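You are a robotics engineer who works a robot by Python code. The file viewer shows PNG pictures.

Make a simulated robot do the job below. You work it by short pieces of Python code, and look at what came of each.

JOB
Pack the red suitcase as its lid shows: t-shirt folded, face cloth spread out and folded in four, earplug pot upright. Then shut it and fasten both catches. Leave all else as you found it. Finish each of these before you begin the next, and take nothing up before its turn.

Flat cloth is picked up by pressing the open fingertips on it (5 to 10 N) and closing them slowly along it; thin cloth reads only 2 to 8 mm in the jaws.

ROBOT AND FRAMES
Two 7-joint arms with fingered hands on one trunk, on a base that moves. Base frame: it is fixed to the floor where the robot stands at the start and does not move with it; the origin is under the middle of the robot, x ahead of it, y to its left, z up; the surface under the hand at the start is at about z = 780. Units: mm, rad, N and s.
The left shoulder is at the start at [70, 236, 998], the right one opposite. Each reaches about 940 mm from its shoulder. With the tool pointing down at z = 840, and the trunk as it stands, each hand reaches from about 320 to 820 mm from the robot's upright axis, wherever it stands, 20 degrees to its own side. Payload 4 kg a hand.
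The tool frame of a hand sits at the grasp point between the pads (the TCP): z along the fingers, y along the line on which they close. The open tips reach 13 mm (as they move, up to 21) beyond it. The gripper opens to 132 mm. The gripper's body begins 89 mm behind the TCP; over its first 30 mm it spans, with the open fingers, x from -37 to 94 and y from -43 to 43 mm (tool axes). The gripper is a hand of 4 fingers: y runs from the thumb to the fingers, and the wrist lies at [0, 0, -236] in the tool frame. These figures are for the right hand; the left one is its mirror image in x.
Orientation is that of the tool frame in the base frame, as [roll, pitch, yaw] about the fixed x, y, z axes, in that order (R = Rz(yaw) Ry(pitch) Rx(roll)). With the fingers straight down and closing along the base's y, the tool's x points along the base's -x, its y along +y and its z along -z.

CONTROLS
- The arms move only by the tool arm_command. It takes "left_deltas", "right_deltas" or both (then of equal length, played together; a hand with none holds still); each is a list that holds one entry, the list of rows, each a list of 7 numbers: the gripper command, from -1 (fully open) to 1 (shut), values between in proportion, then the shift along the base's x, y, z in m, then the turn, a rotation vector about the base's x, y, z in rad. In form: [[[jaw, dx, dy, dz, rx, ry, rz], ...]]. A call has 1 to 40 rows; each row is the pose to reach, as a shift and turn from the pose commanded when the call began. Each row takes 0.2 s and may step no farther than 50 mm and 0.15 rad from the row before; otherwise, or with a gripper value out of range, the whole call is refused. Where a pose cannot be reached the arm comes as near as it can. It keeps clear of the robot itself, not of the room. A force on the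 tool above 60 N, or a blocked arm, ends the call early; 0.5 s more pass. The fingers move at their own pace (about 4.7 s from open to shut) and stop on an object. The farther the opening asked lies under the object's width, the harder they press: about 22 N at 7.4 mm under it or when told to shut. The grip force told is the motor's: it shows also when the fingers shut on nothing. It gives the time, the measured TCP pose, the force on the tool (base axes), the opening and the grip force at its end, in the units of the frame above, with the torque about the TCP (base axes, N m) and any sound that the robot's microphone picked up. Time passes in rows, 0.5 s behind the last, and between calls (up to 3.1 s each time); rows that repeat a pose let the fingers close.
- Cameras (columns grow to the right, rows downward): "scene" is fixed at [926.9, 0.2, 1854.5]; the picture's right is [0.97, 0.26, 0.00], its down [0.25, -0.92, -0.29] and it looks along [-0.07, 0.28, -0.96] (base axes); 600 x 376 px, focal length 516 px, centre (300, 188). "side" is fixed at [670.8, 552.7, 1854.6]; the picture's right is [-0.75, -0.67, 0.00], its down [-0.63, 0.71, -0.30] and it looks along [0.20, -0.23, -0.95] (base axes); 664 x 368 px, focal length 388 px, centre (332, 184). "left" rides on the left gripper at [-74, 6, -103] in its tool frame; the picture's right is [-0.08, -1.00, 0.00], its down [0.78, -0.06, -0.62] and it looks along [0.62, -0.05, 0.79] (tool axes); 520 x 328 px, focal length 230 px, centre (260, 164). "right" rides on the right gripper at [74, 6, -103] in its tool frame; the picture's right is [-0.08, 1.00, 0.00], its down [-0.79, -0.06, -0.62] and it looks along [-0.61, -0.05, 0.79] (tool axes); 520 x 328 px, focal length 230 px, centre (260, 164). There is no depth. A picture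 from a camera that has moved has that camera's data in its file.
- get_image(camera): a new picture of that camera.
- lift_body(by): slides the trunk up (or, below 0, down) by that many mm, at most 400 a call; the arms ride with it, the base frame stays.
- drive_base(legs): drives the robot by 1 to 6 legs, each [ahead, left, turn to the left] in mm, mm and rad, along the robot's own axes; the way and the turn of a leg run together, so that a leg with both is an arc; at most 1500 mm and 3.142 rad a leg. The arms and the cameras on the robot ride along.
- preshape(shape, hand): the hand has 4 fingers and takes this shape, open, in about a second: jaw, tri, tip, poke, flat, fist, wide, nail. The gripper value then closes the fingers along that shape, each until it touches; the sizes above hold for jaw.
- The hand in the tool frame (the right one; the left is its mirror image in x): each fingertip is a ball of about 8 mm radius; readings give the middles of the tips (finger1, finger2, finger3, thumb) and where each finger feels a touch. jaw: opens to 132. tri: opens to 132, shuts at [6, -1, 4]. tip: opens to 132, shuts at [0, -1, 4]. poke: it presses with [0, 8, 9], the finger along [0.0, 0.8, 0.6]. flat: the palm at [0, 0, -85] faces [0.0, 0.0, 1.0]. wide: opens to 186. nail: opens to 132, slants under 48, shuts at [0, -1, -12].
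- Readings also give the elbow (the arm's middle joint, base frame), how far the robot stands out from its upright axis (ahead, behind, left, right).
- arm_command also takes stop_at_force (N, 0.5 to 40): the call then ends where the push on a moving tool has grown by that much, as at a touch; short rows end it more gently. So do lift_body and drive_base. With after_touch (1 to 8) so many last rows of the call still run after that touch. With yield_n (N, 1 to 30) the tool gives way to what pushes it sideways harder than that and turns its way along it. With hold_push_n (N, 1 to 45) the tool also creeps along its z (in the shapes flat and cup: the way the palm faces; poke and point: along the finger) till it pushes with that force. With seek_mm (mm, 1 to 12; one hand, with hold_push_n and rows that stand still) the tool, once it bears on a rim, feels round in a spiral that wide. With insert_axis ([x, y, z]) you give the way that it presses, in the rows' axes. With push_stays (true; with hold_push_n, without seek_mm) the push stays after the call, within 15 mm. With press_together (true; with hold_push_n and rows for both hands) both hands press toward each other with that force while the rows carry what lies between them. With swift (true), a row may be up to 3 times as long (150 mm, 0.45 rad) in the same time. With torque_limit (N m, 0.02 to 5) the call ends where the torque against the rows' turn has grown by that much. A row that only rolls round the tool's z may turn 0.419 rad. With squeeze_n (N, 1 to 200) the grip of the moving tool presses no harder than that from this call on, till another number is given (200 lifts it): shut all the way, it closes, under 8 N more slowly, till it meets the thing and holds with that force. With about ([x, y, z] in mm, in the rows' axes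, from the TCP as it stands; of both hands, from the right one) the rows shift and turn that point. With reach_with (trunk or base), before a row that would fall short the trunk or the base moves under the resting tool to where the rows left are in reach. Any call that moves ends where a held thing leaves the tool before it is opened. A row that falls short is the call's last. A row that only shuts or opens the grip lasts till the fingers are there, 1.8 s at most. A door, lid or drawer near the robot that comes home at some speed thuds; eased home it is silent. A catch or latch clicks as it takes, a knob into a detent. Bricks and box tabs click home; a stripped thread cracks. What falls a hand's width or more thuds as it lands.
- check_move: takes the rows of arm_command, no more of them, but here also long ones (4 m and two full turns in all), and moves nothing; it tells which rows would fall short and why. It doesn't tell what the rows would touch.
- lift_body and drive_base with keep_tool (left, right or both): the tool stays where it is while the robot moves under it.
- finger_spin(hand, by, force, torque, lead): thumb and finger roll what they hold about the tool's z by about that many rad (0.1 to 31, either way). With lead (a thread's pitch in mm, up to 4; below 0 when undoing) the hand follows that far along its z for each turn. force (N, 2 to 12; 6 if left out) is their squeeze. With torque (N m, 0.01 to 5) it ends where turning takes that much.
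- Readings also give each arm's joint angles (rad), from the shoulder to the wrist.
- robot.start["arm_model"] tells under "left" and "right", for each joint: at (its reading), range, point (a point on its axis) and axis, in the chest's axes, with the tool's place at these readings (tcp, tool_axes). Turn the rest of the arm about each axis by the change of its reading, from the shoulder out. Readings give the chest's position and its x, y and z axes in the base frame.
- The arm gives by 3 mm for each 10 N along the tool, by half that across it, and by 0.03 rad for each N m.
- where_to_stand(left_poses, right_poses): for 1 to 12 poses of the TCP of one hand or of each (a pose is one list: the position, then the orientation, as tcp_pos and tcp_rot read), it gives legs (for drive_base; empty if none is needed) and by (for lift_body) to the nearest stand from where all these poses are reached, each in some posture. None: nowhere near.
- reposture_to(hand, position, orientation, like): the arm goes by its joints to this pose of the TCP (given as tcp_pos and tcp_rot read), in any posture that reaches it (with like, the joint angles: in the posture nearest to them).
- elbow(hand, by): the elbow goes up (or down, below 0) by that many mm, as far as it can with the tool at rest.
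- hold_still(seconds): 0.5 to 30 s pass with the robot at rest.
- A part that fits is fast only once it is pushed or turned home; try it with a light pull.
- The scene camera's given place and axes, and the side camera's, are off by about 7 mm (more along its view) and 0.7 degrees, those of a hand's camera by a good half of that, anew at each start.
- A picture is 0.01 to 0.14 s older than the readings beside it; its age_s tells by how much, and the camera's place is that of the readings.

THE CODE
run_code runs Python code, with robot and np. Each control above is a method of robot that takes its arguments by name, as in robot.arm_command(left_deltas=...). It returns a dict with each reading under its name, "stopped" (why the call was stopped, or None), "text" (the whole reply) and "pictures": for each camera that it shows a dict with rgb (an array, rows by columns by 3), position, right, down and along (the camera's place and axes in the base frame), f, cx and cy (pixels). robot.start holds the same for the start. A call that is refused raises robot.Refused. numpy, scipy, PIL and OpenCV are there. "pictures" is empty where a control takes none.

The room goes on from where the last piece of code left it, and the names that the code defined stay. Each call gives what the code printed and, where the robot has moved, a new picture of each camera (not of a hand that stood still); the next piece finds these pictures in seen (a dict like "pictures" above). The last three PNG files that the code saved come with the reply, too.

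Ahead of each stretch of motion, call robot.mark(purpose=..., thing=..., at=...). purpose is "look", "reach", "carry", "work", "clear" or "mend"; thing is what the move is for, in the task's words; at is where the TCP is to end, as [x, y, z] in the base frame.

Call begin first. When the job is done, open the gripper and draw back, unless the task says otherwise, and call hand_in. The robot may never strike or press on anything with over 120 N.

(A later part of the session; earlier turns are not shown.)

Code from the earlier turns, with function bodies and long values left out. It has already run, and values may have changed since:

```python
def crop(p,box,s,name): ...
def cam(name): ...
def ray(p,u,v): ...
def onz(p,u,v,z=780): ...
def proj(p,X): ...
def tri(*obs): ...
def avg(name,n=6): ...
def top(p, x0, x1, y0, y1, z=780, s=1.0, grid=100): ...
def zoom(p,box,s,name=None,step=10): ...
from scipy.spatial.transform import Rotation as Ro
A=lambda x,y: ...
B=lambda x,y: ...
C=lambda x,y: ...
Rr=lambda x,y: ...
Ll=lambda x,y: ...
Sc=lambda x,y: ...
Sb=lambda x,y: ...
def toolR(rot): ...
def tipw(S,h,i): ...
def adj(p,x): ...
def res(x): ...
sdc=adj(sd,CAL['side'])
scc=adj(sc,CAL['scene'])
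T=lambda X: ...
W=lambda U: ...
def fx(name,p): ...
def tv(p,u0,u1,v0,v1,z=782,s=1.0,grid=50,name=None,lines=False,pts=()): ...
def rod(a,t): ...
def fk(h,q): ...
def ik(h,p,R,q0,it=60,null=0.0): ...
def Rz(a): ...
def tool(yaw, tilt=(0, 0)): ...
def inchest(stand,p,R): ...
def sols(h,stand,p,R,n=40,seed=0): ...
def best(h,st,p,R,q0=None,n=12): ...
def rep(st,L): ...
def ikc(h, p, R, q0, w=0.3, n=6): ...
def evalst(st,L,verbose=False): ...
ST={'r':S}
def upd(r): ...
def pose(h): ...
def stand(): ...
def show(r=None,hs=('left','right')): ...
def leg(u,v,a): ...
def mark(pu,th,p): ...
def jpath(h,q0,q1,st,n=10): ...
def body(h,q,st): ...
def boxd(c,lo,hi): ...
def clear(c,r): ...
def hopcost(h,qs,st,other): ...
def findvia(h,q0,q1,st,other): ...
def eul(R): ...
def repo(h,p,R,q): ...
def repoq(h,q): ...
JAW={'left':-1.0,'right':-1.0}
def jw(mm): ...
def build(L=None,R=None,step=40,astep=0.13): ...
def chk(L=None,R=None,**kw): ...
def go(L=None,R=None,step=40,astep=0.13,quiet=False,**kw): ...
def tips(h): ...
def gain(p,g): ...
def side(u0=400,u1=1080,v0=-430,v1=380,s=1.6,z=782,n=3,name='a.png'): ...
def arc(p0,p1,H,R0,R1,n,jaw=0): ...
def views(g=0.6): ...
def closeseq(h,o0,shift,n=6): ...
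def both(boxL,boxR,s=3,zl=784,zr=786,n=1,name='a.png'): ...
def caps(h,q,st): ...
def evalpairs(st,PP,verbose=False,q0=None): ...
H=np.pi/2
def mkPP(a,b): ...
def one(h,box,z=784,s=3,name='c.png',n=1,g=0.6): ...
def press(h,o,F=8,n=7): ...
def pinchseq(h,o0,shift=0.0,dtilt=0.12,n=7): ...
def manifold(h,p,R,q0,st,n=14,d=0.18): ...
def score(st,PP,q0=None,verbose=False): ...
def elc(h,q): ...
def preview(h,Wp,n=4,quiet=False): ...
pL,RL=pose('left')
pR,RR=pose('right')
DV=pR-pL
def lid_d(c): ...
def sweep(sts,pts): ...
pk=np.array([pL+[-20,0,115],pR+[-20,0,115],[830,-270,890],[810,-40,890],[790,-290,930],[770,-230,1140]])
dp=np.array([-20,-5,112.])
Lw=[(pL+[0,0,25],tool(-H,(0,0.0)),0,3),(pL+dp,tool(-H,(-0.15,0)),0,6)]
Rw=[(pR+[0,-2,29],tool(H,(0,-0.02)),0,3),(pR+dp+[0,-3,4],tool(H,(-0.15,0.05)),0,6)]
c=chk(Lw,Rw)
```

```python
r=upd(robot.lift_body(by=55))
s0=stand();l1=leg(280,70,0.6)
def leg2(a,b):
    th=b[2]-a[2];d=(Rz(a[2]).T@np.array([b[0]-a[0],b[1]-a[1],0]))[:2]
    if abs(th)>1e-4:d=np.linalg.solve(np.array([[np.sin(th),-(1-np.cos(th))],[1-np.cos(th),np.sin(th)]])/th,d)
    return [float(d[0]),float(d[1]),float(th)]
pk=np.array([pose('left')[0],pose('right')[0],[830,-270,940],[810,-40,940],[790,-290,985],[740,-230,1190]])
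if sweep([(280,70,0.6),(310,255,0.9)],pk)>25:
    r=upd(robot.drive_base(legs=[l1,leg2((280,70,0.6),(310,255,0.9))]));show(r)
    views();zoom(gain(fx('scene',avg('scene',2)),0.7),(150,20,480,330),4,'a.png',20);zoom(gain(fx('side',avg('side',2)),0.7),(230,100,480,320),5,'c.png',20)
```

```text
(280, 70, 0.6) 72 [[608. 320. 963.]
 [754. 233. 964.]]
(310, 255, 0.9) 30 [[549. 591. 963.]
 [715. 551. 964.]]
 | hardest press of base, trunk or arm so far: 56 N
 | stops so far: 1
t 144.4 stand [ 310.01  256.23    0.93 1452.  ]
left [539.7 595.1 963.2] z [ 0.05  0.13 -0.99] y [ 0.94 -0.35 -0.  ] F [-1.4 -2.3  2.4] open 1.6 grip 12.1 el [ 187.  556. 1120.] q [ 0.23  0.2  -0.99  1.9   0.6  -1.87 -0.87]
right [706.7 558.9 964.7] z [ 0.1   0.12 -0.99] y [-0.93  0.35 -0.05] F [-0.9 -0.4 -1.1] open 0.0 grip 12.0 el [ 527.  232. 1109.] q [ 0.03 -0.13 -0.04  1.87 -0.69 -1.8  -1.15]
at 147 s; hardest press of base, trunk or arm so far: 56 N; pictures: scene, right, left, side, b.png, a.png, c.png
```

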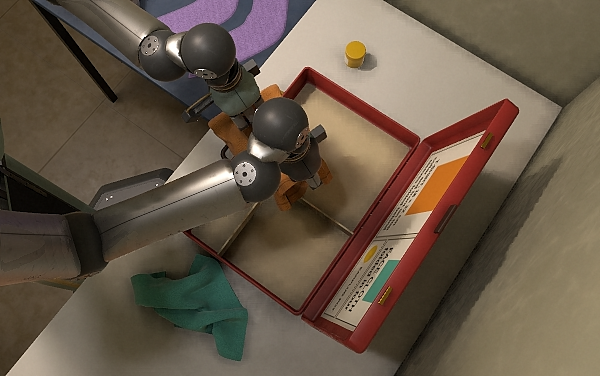

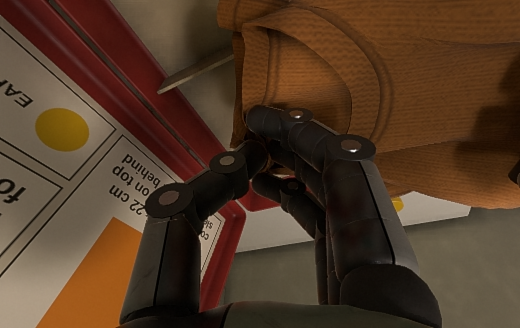

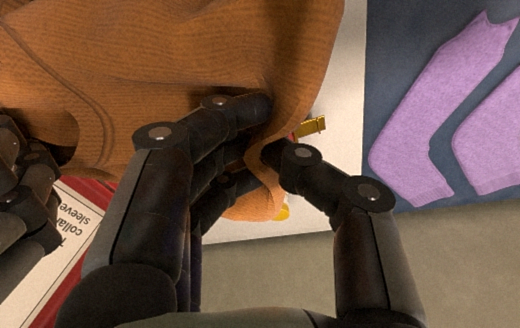

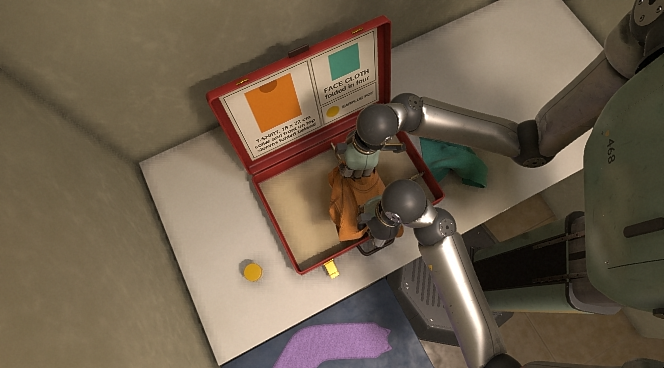

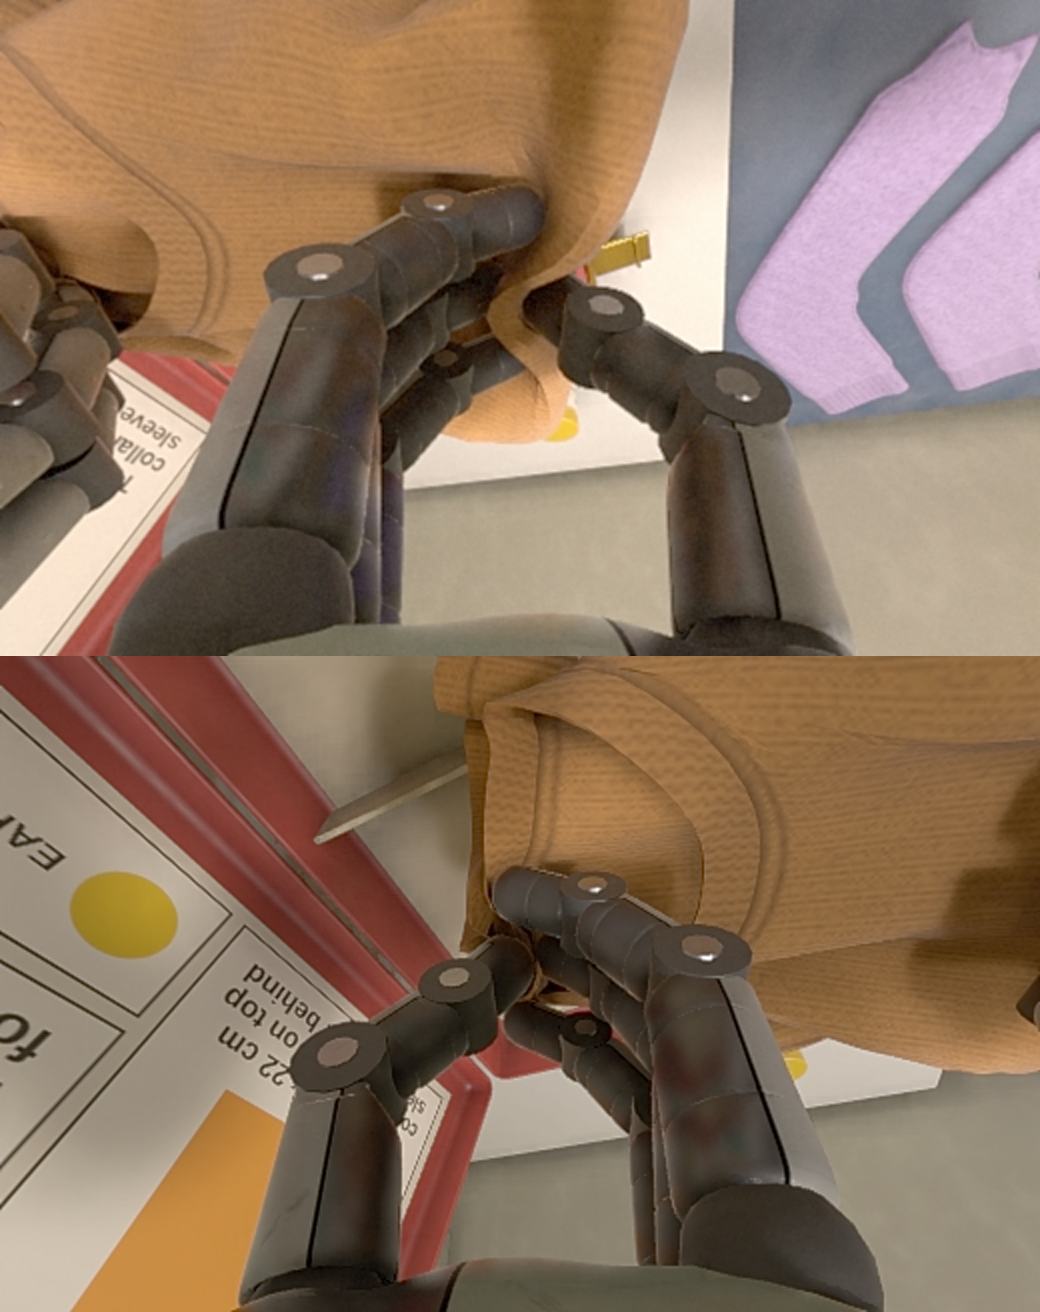

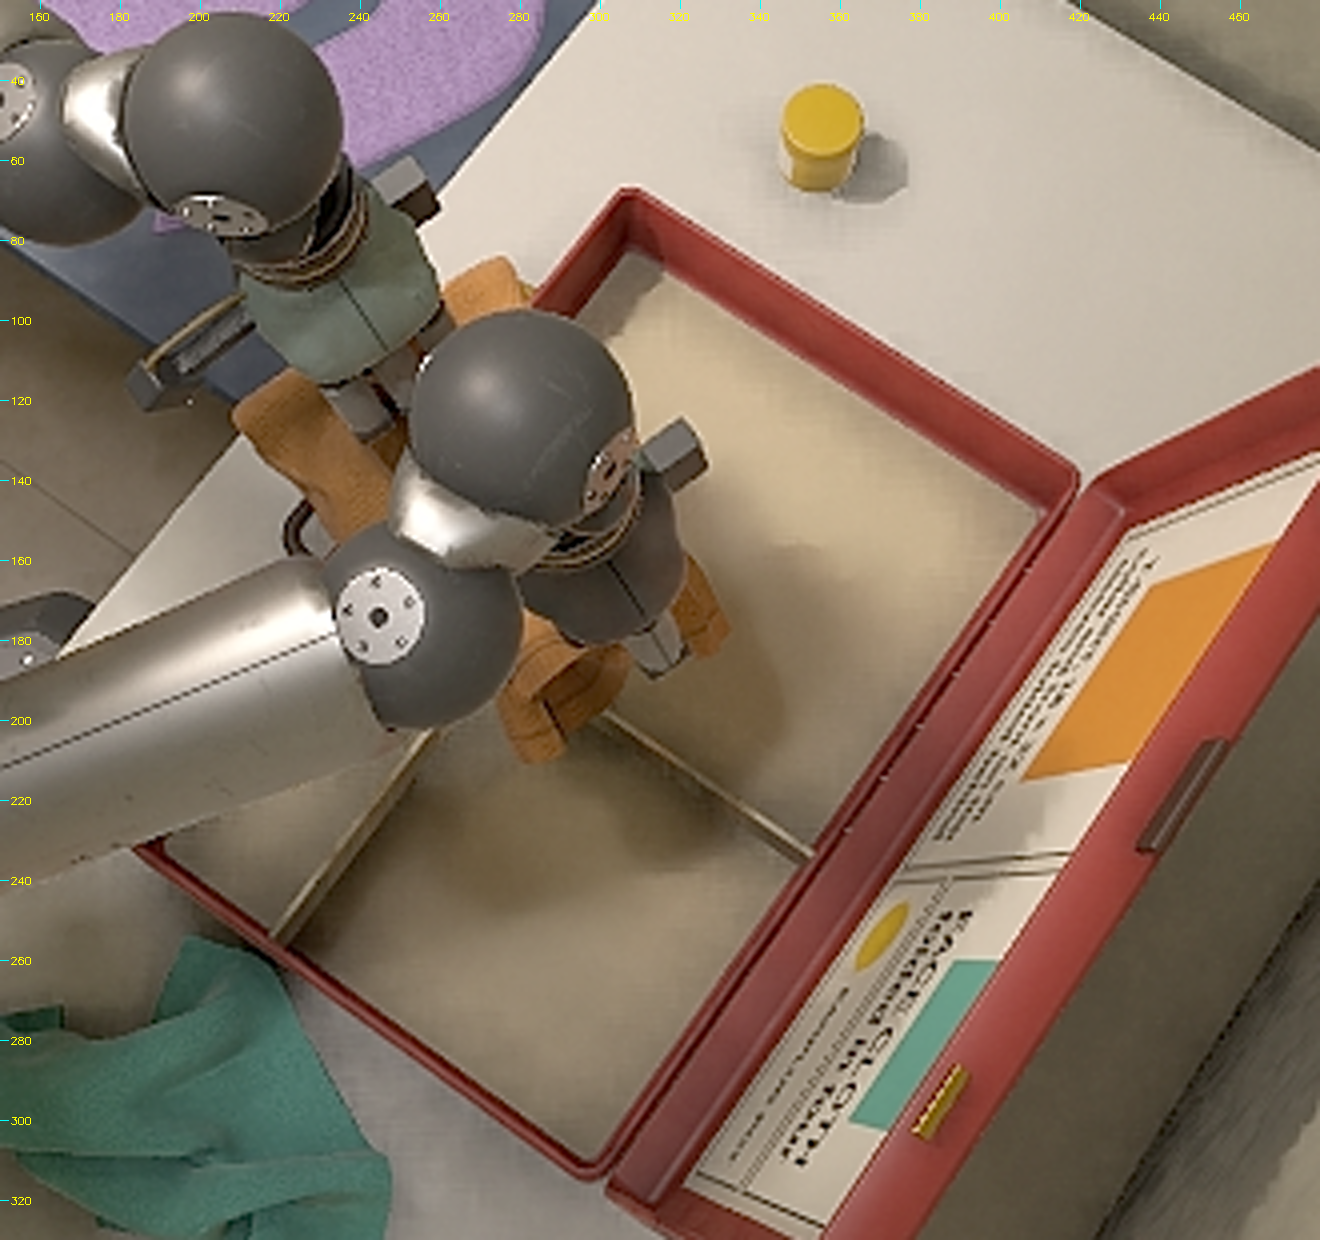

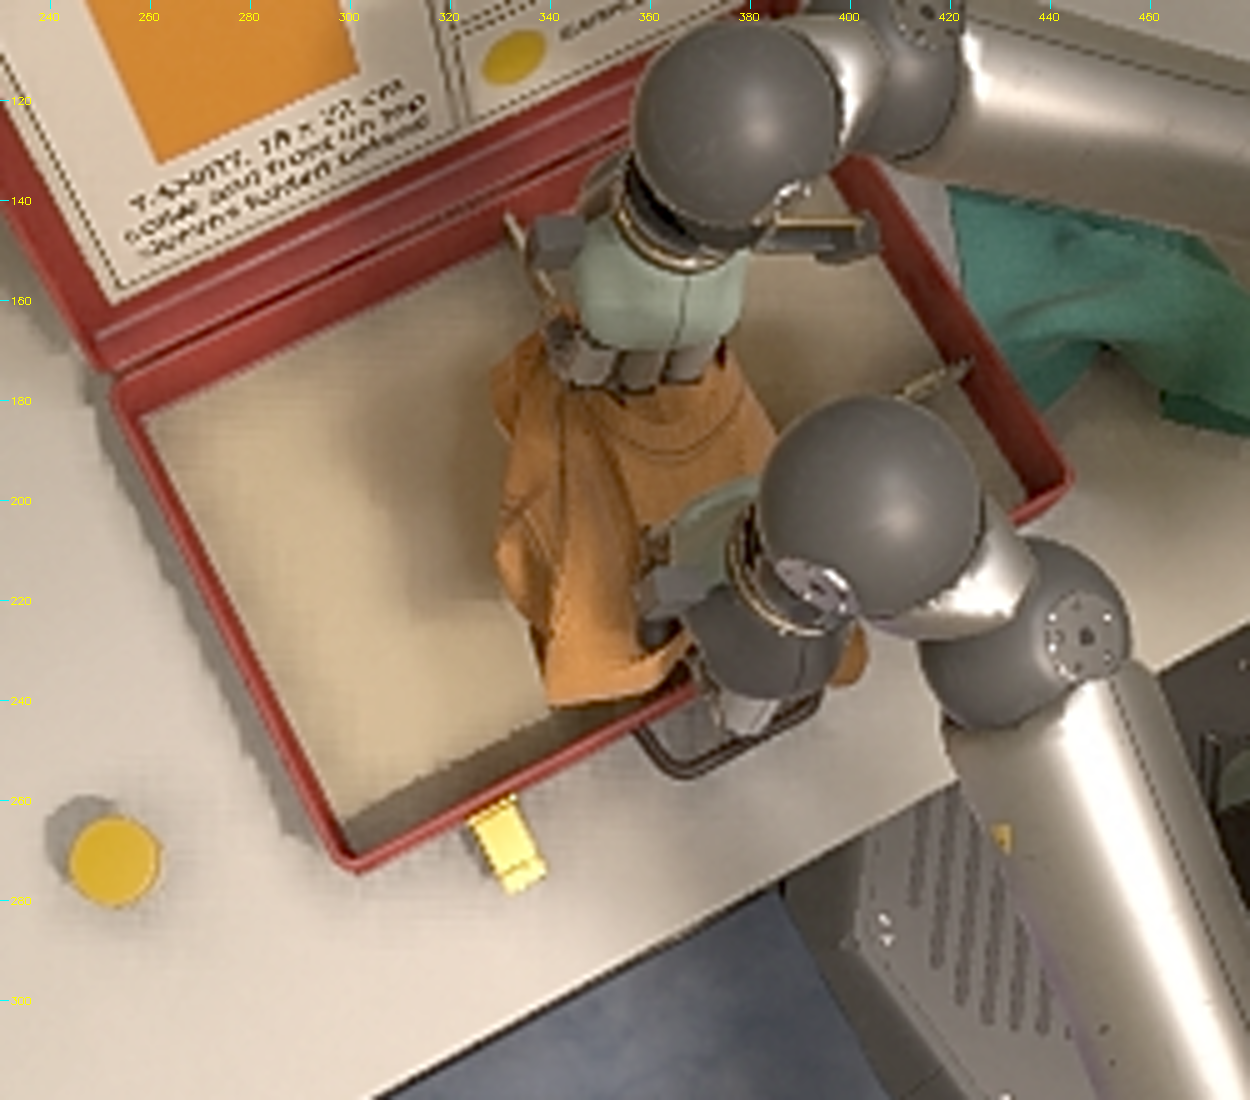

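```python
for nm,(a,b) in dict(hemL=((328,182),(329,176)),foldL=((276,84),(340,241)),foldR=((208,124),(402,236))).items():
    X,e=tri((scc,*a),(sdc,*b));print(nm,T(X).round(),e)
print('hemR',[T(onz(scc,284,210,z)).round() for z in(900,930)])
pr=seen['right'];pl=seen['left']
X,e=tri((pr,159,91),(sdc,230+508/5,100+215/5));print('divB',T(X).round(),e,T(onz(pr,159,91,820)).round(),T(onz(sdc,230+508/5,100+215/5,820)).round())
print('catch',T(onz(pl,324,121,809)).round(),T(onz(sdc,230+530/5,100+885/5,809)).round())
print('thumb',tips('right')[3].round(), T(onz(scc,150+660/4,20+668/4,1005)).round())
tv(gain(pr,0.6),680,900,480,820,s=3,grid=25,z=838,name='a.png');tv(gain(scc,0.7),480,880,330,830,s=2.5,grid=25,z=838,name='b.png')
```

```text
hemL [737. 600. 852.] [3.7, 3.7]
foldL [555. 670. 961.] [0.8, 0.8]
foldR [498. 533. 950.] [1.3, 1.3]
hemR [array([704., 489., 900.]), array([709., 484., 930.])]
divB [833. 545. 824.] [0.7, 0.7] [835. 547. 820.] [835. 544. 820.]
catch [487. 701. 809.] [496. 709. 809.]
thumb [710. 558. 963.] [ 741.  534. 1005.]
at 147 s; hardest press of base, trunk or arm so far: 56 N; pictures: a.png, b.png
```

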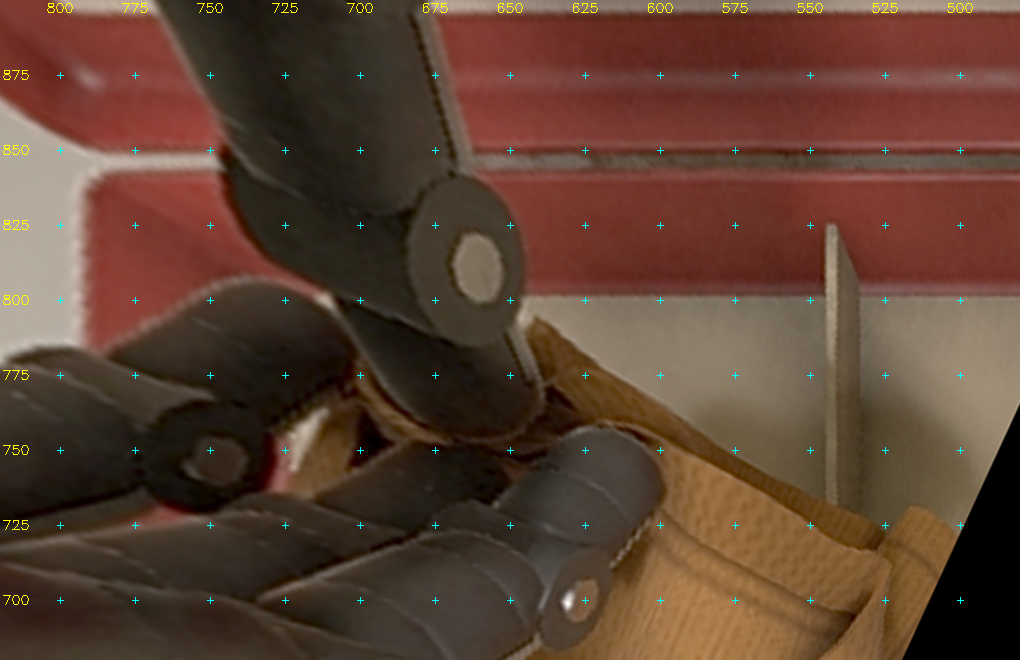

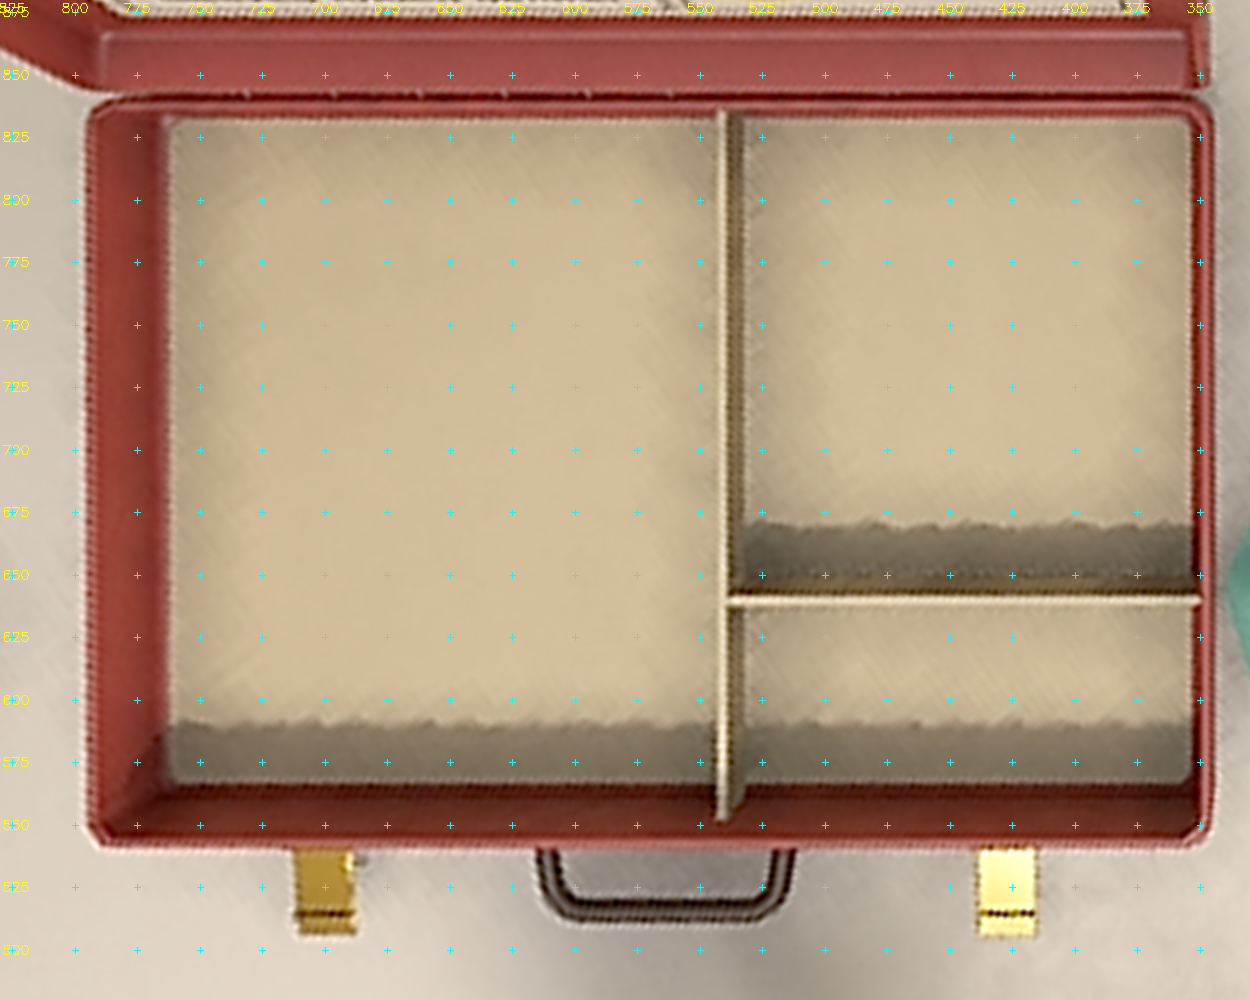

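```python
yl,yr=-0.12,np.pi-0.12
Lw=[((603,730,950),tool(yl,(-0.03,-0.15)),0)];Rw=[((773.5,734,951),tool(yr,(-0.08,-0.15)),0)]
L2=[((603,665,895),tool(yl,(0,-0.1)),0),((603,667,858),tool(yl,(0,0)),0)];R2=[((773.5,669,896),tool(yr,(-0.03,-0.1)),0),((773.5,671,858),tool(yr,(0,0)),0)]
print(preview('left',Lw+L2),preview('right',Rw+R2));c=chk(Lw,Rw,step=20)
```

```text
left [603. 730. 950.] True [ 0.39 -0.03 -0.66  1.43  0.61 -1.71 -1.02] el [ 278.  557. 1142.] chest [ 222.  206. -310.]
left [603. 665. 895.] True [ 0.3  -0.08 -0.71  1.36  0.64 -1.63 -0.97] el [ 277.  520. 1131.] chest [ 191.  185. -321.]
left [603. 667. 858.] True [ 0.28 -0.18 -0.51  1.21  0.55 -1.54 -1.06] el [ 297.  499. 1135.] chest [ 187.  156. -317.]
right [774. 734. 951.] True [ 0.62 -0.06 -0.21  1.04 -0.63 -1.47 -1.24] el [ 652.  366. 1188.] chest [ 293. -208. -264.]
right [774. 669. 896.] True [ 0.47 -0.02 -0.14  1.12 -0.7  -1.46 -1.26] el [ 643.  324. 1158.] chest [ 254. -226. -294.]
right [774. 671. 858.] True [ 0.59 -0.02 -0.22  0.83 -0.61 -1.39 -1.3 ] el [ 660.  353. 1182.] chest [ 287. -222. -270.]
183 199
rows 10
every row is in reach
left fingertips at the last pose, as now bent (base frame): [[815.0, 448.0, 943.0], [833.0, 465.0, 944.0], [836.0, 488.0, 951.0], [816.0, 473.0, 948.0]]
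right fingertips at the last pose, as now bent (base frame): [[970.0, 395.0, 943.0], [973.0, 420.0, 943.0], [992.0, 434.0, 953.0], [987.0, 411.0, 949.0]]
at 147 s; hardest press of base, trunk or arm so far: 56 N; pictures: scene, side
```

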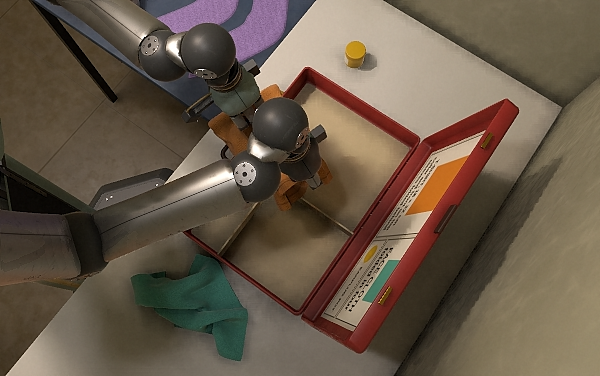

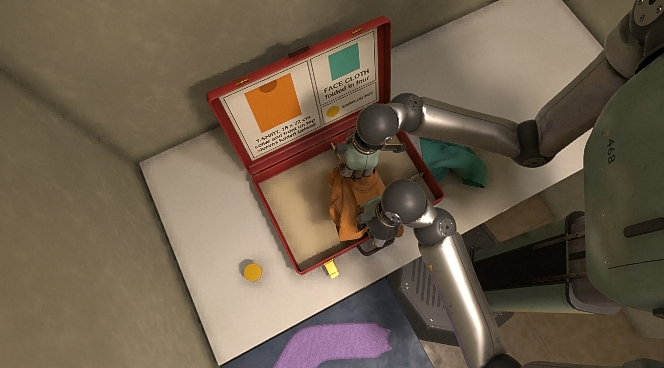

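```python
Lw=[((603,730,963),tool(yl,(0.03,-0.15)),0)];Rw=[((773.5,734,964),tool(yr,(-0.08,-0.15)),0)]
L2=[((603,665,925),tool(yl,(0.06,-0.1)),0),((603,667,880),tool(yl,(0.08,0)),0)];R2=[((773.5,669,926),tool(yr,(-0.03,-0.1)),0),((773.5,671,880),tool(yr,(0,0)),0)]
print(preview('left',Lw+L2),preview('right',Rw+R2));c=chk(Lw,Rw,step=22)
if 'every row' in c['text']:
    r=go(Lw,Rw,step=22,quiet=True)
    r=upd(robot.lift_body(by=-75));show(r)
    views();zoom(gain(fx('scene',cam('scene')),0.7),(220,20,480,260),5,'a.png',20);zoom(gain(fx('side',cam('side')),0.7),(230,100,430,300),5,'c.png',20)
```

```text
left [603. 730. 963.] True [ 0.45 -0.01 -0.71  1.41  0.6  -1.79 -0.97] el [ 286.  573. 1150.] chest [ 239.  209. -302.]
left [603. 665. 925.] True [ 0.37 -0.05 -0.79  1.39  0.63 -1.77 -0.91] el [ 284.  544. 1139.] chest [ 214.  194. -313.]
left [603. 667. 880.] True [ 0.35 -0.16 -0.61  1.2   0.57 -1.67 -1.  ] el [ 305.  520. 1142.] chest [ 208.  162. -310.]
right [774. 734. 964.] True [ 0.61 -0.08 -0.19  1.08 -0.64 -1.51 -1.25] el [ 649.  368. 1188.] chest [ 292. -204. -264.]
right [774. 669. 926.] True [ 0.46 -0.06 -0.07  1.2  -0.73 -1.57 -1.28] el [ 631.  329. 1157.] chest [ 251. -213. -295.]
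right [774. 671. 880.] True [ 0.57 -0.04 -0.17  0.92 -0.64 -1.47 -1.3 ] el [ 654.  350. 1178.] chest [ 282. -219. -274.]
204 197
rows 9
every row is in reach
left fingertips at the last pose, as now bent (base frame): [[815.0, 448.0, 956.0], [833.0, 465.0, 957.0], [836.0, 488.0, 963.0], [816.0, 473.0, 961.0]]
right fingertips at the last pose, as now bent (base frame): [[970.0, 395.0, 956.0], [973.0, 420.0, 956.0], [992.0, 434.0, 966.0], [987.0, 411.0, 962.0]]
 | hardest press of base, trunk or arm so far: 56 N
 | stops so far: 1
t 151.1 stand [ 310.04  256.14    0.93 1376.9 ]
left [602.9 729.1 889. ] z [-0.03  0.15 -0.99] y [ 0.99 -0.11 -0.05] F [-1.3 -1.9  1.9] open 1.6 grip 12.3 el [ 281.  575. 1073.] q [ 0.44  0.   -0.72  1.44  0.6  -1.81 -0.95]
right [773.5 733.5 889.8] z [ 0.08  0.15 -0.99] y [-0.99  0.13 -0.06] F [-0.7 -1.2 -1.3] open 0.0 grip 11.7 el [ 644.  364. 1108.] q [ 0.59 -0.08 -0.18  1.11 -0.65 -1.53 -1.25]
at 152 s; hardest press of base, trunk or arm so far: 56 N; pictures: scene, right, left, side, b.png, a.png, c.png
```

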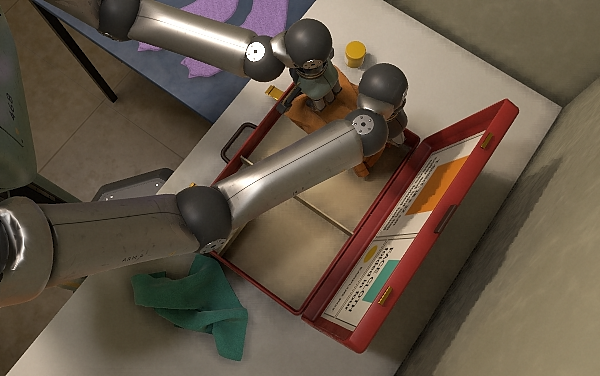

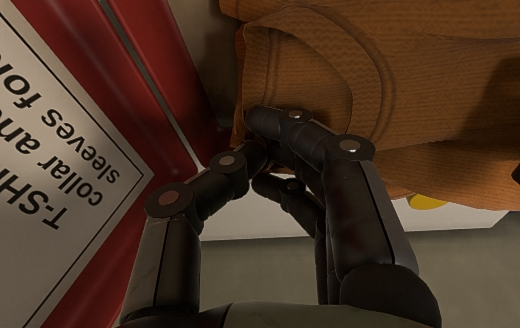

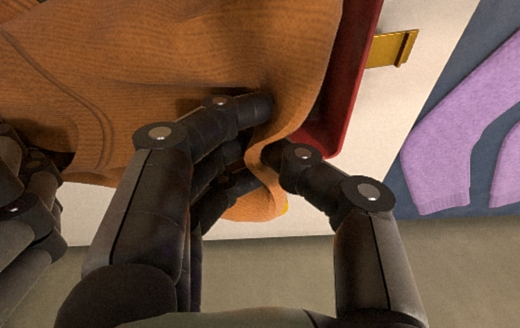

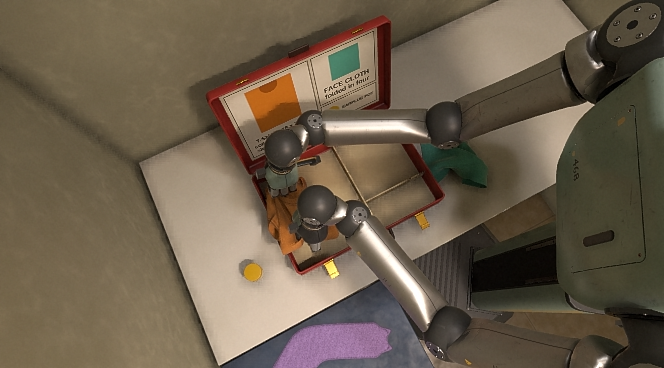

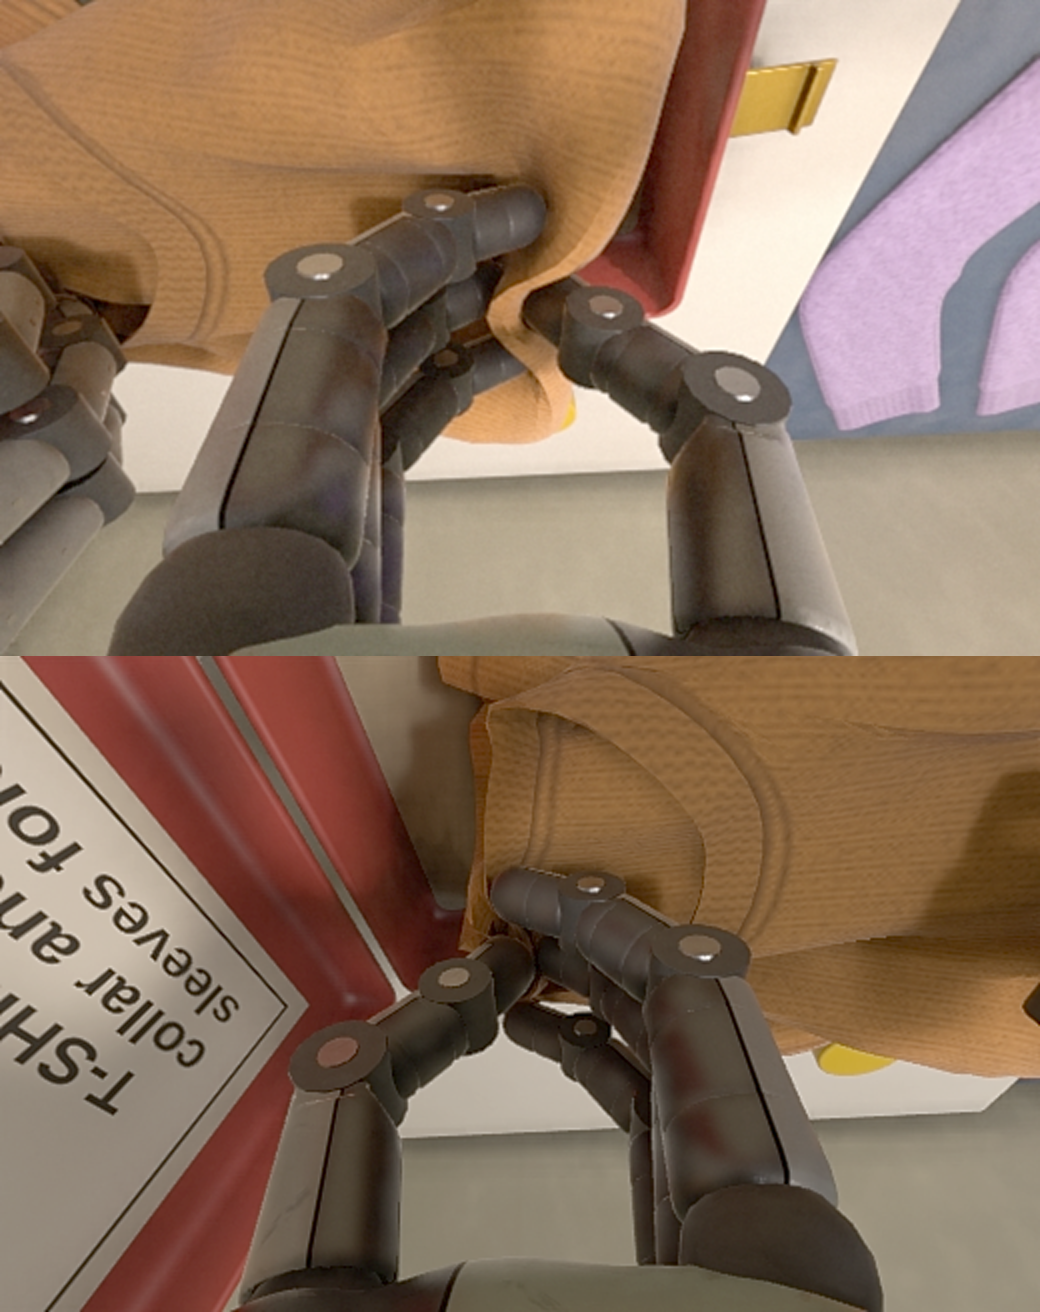

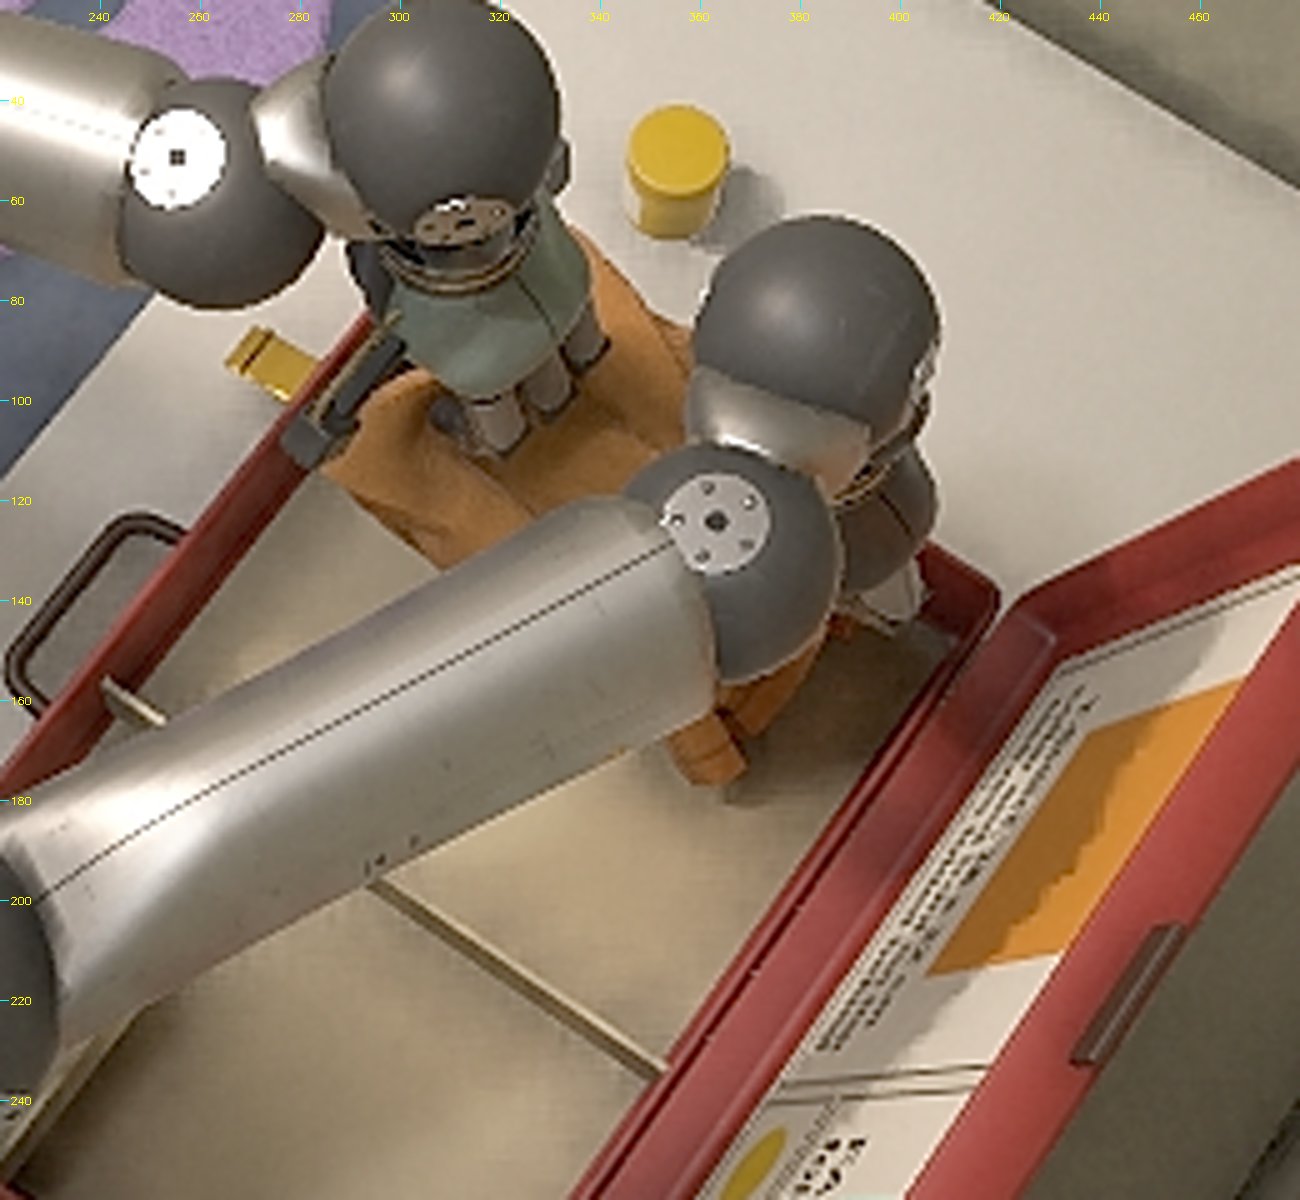

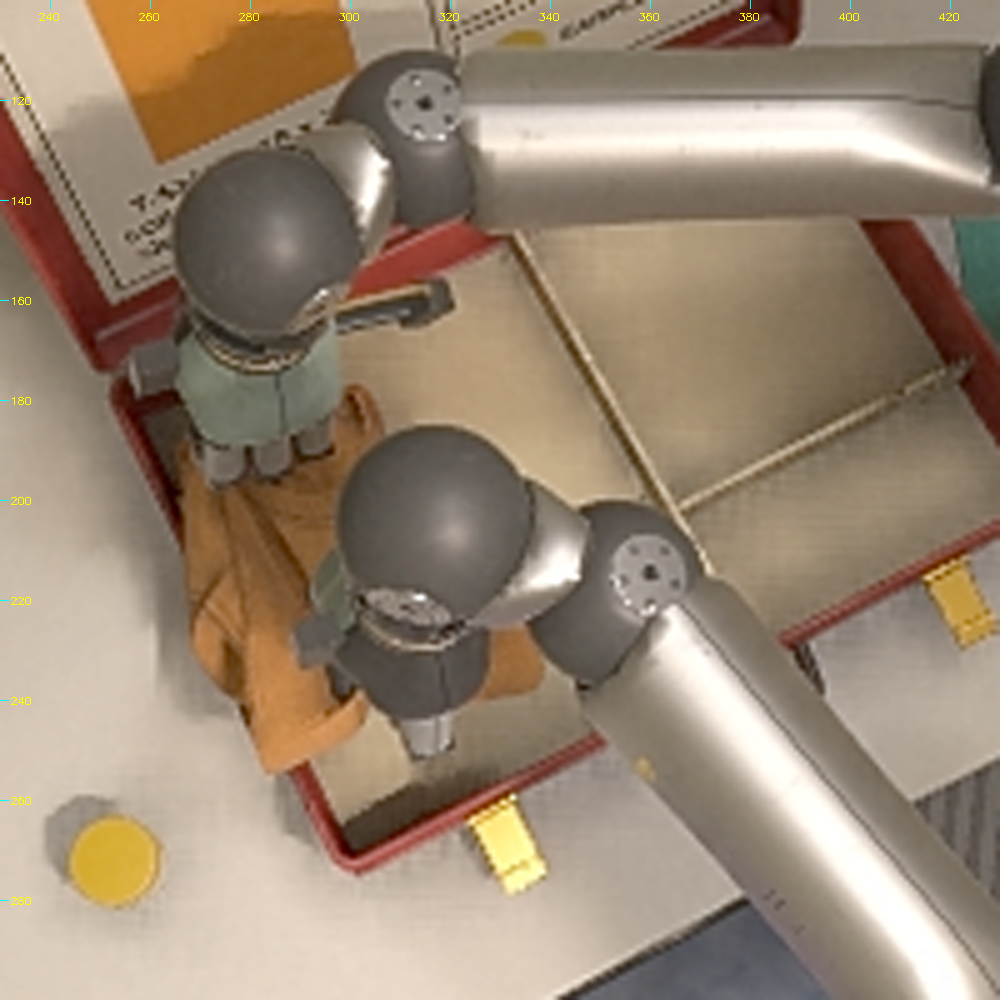

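```python
X,e=tri((scc,364,176),(sdc,303,178));print('hemR',T(X).round(),e)
path=[(690,858,-0.02),(648,843,0.1),(644,830,0.1),(664,812,0.02),(667,806,0)]
Lw=[((603,v-1,z),tool(yl,(0.07,t)),0) for v,z,t in path];Rw=[((773,v+3,z),tool(yr,(-0.04,t)),0) for v,z,t in path]
a,b=preview('left',Lw),preview('right',Rw);print(a,b);c=chk(Lw,Rw,step=12)
```

```text
hemR [783. 664. 807.] [0.8, 0.8]
left [603. 689. 858.] True [ 0.4  -0.1  -0.65  1.33  0.58 -1.81 -0.99] el [ 299.  546. 1071.] chest [ 225.  182. -306.]
left [603. 647. 843.] True [ 0.34 -0.16 -0.59  1.31  0.58 -1.83 -1.02] el [ 304.  520. 1066.] chest [ 207.  163. -310.]
left [603. 643. 830.] True [ 0.33 -0.17 -0.58  1.28  0.58 -1.79 -1.03] el [ 305.  514. 1066.] chest [ 203.  159. -311.]
left [603. 663. 812.] True [ 0.34 -0.16 -0.6   1.23  0.58 -1.69 -1.02] el [ 304.  519. 1066.] chest [ 206.  163. -311.]
left [603. 666. 806.] True [ 0.34 -0.16 -0.61  1.22  0.58 -1.67 -1.01] el [ 303.  519. 1066.] chest [ 206.  163. -311.]
right [773. 693. 858.] True [ 0.59 -0.08 -0.14  1.03 -0.66 -1.59 -1.28] el [ 646.  362. 1107.] chest [ 286. -205. -269.]
right [773. 651. 843.] True [ 0.55 -0.07 -0.12  1.05 -0.68 -1.7  -1.28] el [ 642.  351. 1098.] chest [ 275. -208. -279.]
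right [773. 647. 830.] True [ 0.54 -0.06 -0.14  1.03 -0.67 -1.66 -1.27] el [ 644.  347. 1097.] chest [ 273. -213. -280.]
right [773. 667. 812.] True [ 0.56 -0.03 -0.2   0.97 -0.64 -1.51 -1.27] el [ 652.  346. 1099.] chest [ 277. -220. -278.]
right [773. 670. 806.] True [ 0.55 -0.02 -0.22  0.96 -0.63 -1.47 -1.27] el [ 653.  344. 1099.] chest [ 277. -222. -278.]
198 285
rows 15
left hand would fall short: row 11, 12, 13, 14, 15 (row 11: the arm would meet the robot's body; short by 7.0 mm and 0.0 rad; another posture of the arm reaches the last pose; with reach_with the robot looks for a place from which the rows are in reach)
left fingertips at the last pose, as now bent (base frame): [[792.0, 388.0, 801.0], [810.0, 405.0, 798.0], [814.0, 429.0, 802.0], [793.0, 414.0, 804.0]]
right fingertips at the last pose, as now bent (base frame): [[947.0, 335.0, 802.0], [949.0, 360.0, 798.0], [969.0, 375.0, 803.0], [963.0, 352.0, 803.0]]
at 152 s; hardest press of base, trunk or arm so far: 56 N; pictures: scene, side
```

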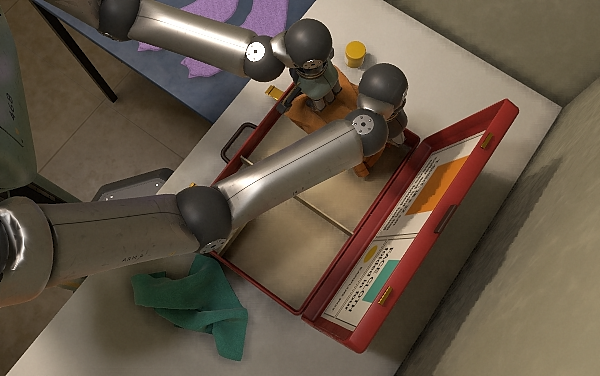

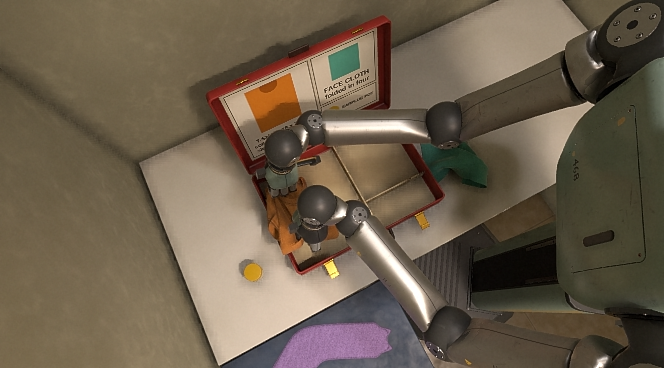

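```python
path=[(725,892,0.1,-0.15),(700,870,0.28,-0.15),(655,845,0.33,-0.17),(650,834,0.3,-0.17),(664,812,0.08,-0.14),(667,806,0,-0.12)]
Lw=[((603,max(v,660)-1,z),tool(yl,(0.1,tl)),0) for v,z,t,tl in path];Rw=[((773,v+3,z),tool(yr,(-0.04,t)),0) for v,z,t,tl in path]
a,b=preview('left',Lw),preview('right',Rw);print(a,b);c=chk(Lw,Rw,step=12)
```

```text
left [603. 724. 892.] True [ 0.49 -0.02 -0.76  1.36  0.58 -1.85 -0.92] el [ 296.  582. 1083.] chest [ 252.  206. -294.]
left [603. 699. 870.] True [ 0.45 -0.03 -0.8   1.36  0.6  -1.82 -0.89] el [ 292.  568. 1076.] chest [ 239.  202. -301.]
left [603. 659. 845.] True [ 0.4  -0.03 -0.9   1.37  0.63 -1.78 -0.82] el [ 285.  553. 1068.] chest [ 222.  198. -309.]
left [603. 659. 834.] True [ 0.39 -0.04 -0.89  1.33  0.63 -1.74 -0.83] el [ 286.  548. 1066.] chest [ 219.  194. -311.]
left [603. 663. 812.] True [ 0.37 -0.08 -0.81  1.26  0.6  -1.67 -0.86] el [ 291.  535. 1065.] chest [ 212.  182. -312.]
left [603. 666. 806.] True [ 0.36 -0.1  -0.77  1.23  0.59 -1.66 -0.89] el [ 295.  531. 1065.] chest [ 211.  177. -312.]
right [773. 728. 892.] True [ 0.82 -0.14 -0.19  0.71 -0.56 -1.63 -1.31] el [ 661.  419. 1167.] chest [ 341. -183. -209.]
right [773. 703. 870.] True [ 0.97 -0.17 -0.27  0.37 -0.42 -1.6  -1.39] el [ 665.  446. 1209.] chest [ 365. -170. -168.]
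right [773. 658. 845.] True [ 0.81 -0.11 -0.24  0.59 -0.57 -1.71 -1.29] el [ 665.  412. 1161.] chest [ 337. -190. -216.]
right [773. 653. 834.] True [ 0.76 -0.1  -0.23  0.65 -0.6  -1.69 -1.27] el [ 663.  400. 1148.] chest [ 327. -196. -229.]
right [773. 667. 812.] True [ 0.62 -0.04 -0.22  0.87 -0.66 -1.53 -1.24] el [ 658.  361. 1112.] chest [ 293. -215. -264.]
right [773. 670. 806.] True [ 0.56 -0.02 -0.22  0.95 -0.67 -1.47 -1.23] el [ 656.  346. 1101.] chest [ 279. -223. -276.]
215 297
rows 16
every row is in reach
left fingertips at the last pose, as now bent (base frame): [[792.0, 389.0, 798.0], [810.0, 406.0, 798.0], [814.0, 429.0, 804.0], [793.0, 414.0, 804.0]]
right fingertips at the last pose, as now bent (base frame): [[947.0, 335.0, 802.0], [949.0, 360.0, 798.0], [969.0, 375.0, 803.0], [963.0, 352.0, 803.0]]
at 152 s; hardest press of base, trunk or arm so far: 56 N; pictures: scene, side
```

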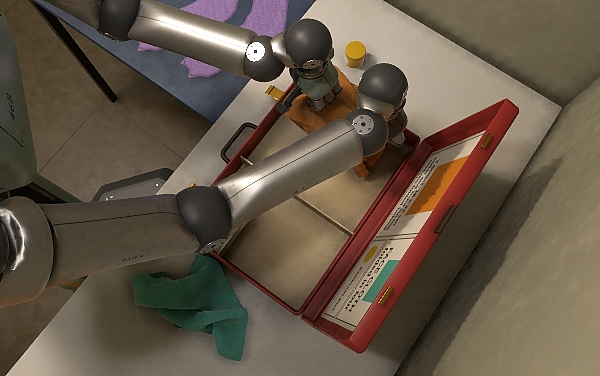

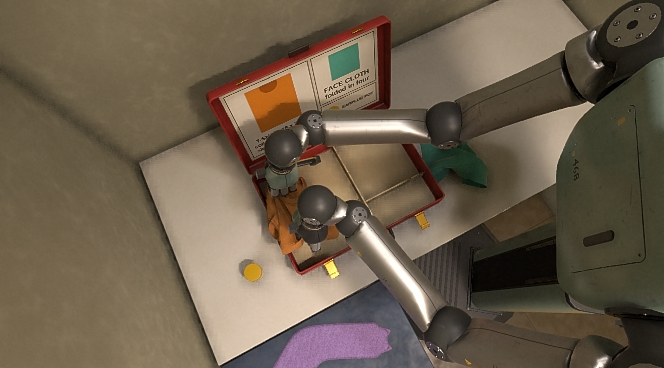

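```python
print(pose('left')); print(pose('right')); print(stand())
for w in Lw: print(np.round(w[0],0), w[2:])
for w in Rw: print(np.round(w[0],0), w[2:])
c=chk(Lw,Rw,step=12); print(c['text'][:300])
for n in ['side','scene']:
    p=cam(n)
    from PIL import Image
    im=Image.fromarray(p['rgb']).resize((p['rgb'].shape[1]*2,p['rgb'].shape[0]*2),Image.LANCZOS); im.save(n+'.png')
views()
```

```text
(array([602.9 , 729.12, 889.  ]), array([[ 0.12,  0.99, -0.03],
       [ 0.98, -0.11,  0.15],
       [ 0.14, -0.05, -0.99]]))
(array([773.49, 733.5 , 889.8 ]), array([[-0.12, -0.99,  0.08],
       [-0.98,  0.13,  0.15],
       [-0.16, -0.06, -0.99]]))
(np.float64(310.0433642846872), np.float64(256.13965382781475), 0.9269999999999999, 1376.9)
[603 724 892] (0,)
[603 699 870] (0,)
[603 659 845] (0,)
[603 659 834] (0,)
[603 663 812] (0,)
[603 666 806] (0,)
[773 728 892] (0,)
[773 703 870] (0,)
[773 658 845] (0,)
[773 653 834] (0,)
[773 667 812] (0,)
[773 670 806] (0,)
rows 16
every row is in reach
left fingertips at the last pose, as now bent (base frame): [[792.0, 389.0, 798.0], [810.0, 406.0, 798.0], [814.0, 429.0, 804.0], [793.0, 414.0, 804.0]]
right fingertips at the last pose, as now bent (base frame): [[947.0, 335.0, 802.0], [949.0, 360.0, 798.0], [969.0, 375.0, 803.0], [963.0, 352.0, 803.0]]
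every row is in reach
left fingertips at the last pose, as now bent (base frame): [[792.0, 389.0, 798.0], [810.0, 406.0, 798.0], [814.0, 429.0, 804.0], [793.0, 414.0, 804.0]]
right fingertips at the last pose, as now bent (base frame): [[947.0, 335.0, 802.0], [949.0, 360.0, 798.0], [969.0, 375.0, 80
at 152 s; hardest press of base, trunk or arm so far: 56 N; pictures: scene, side, side.png, scene.png, b.png
```

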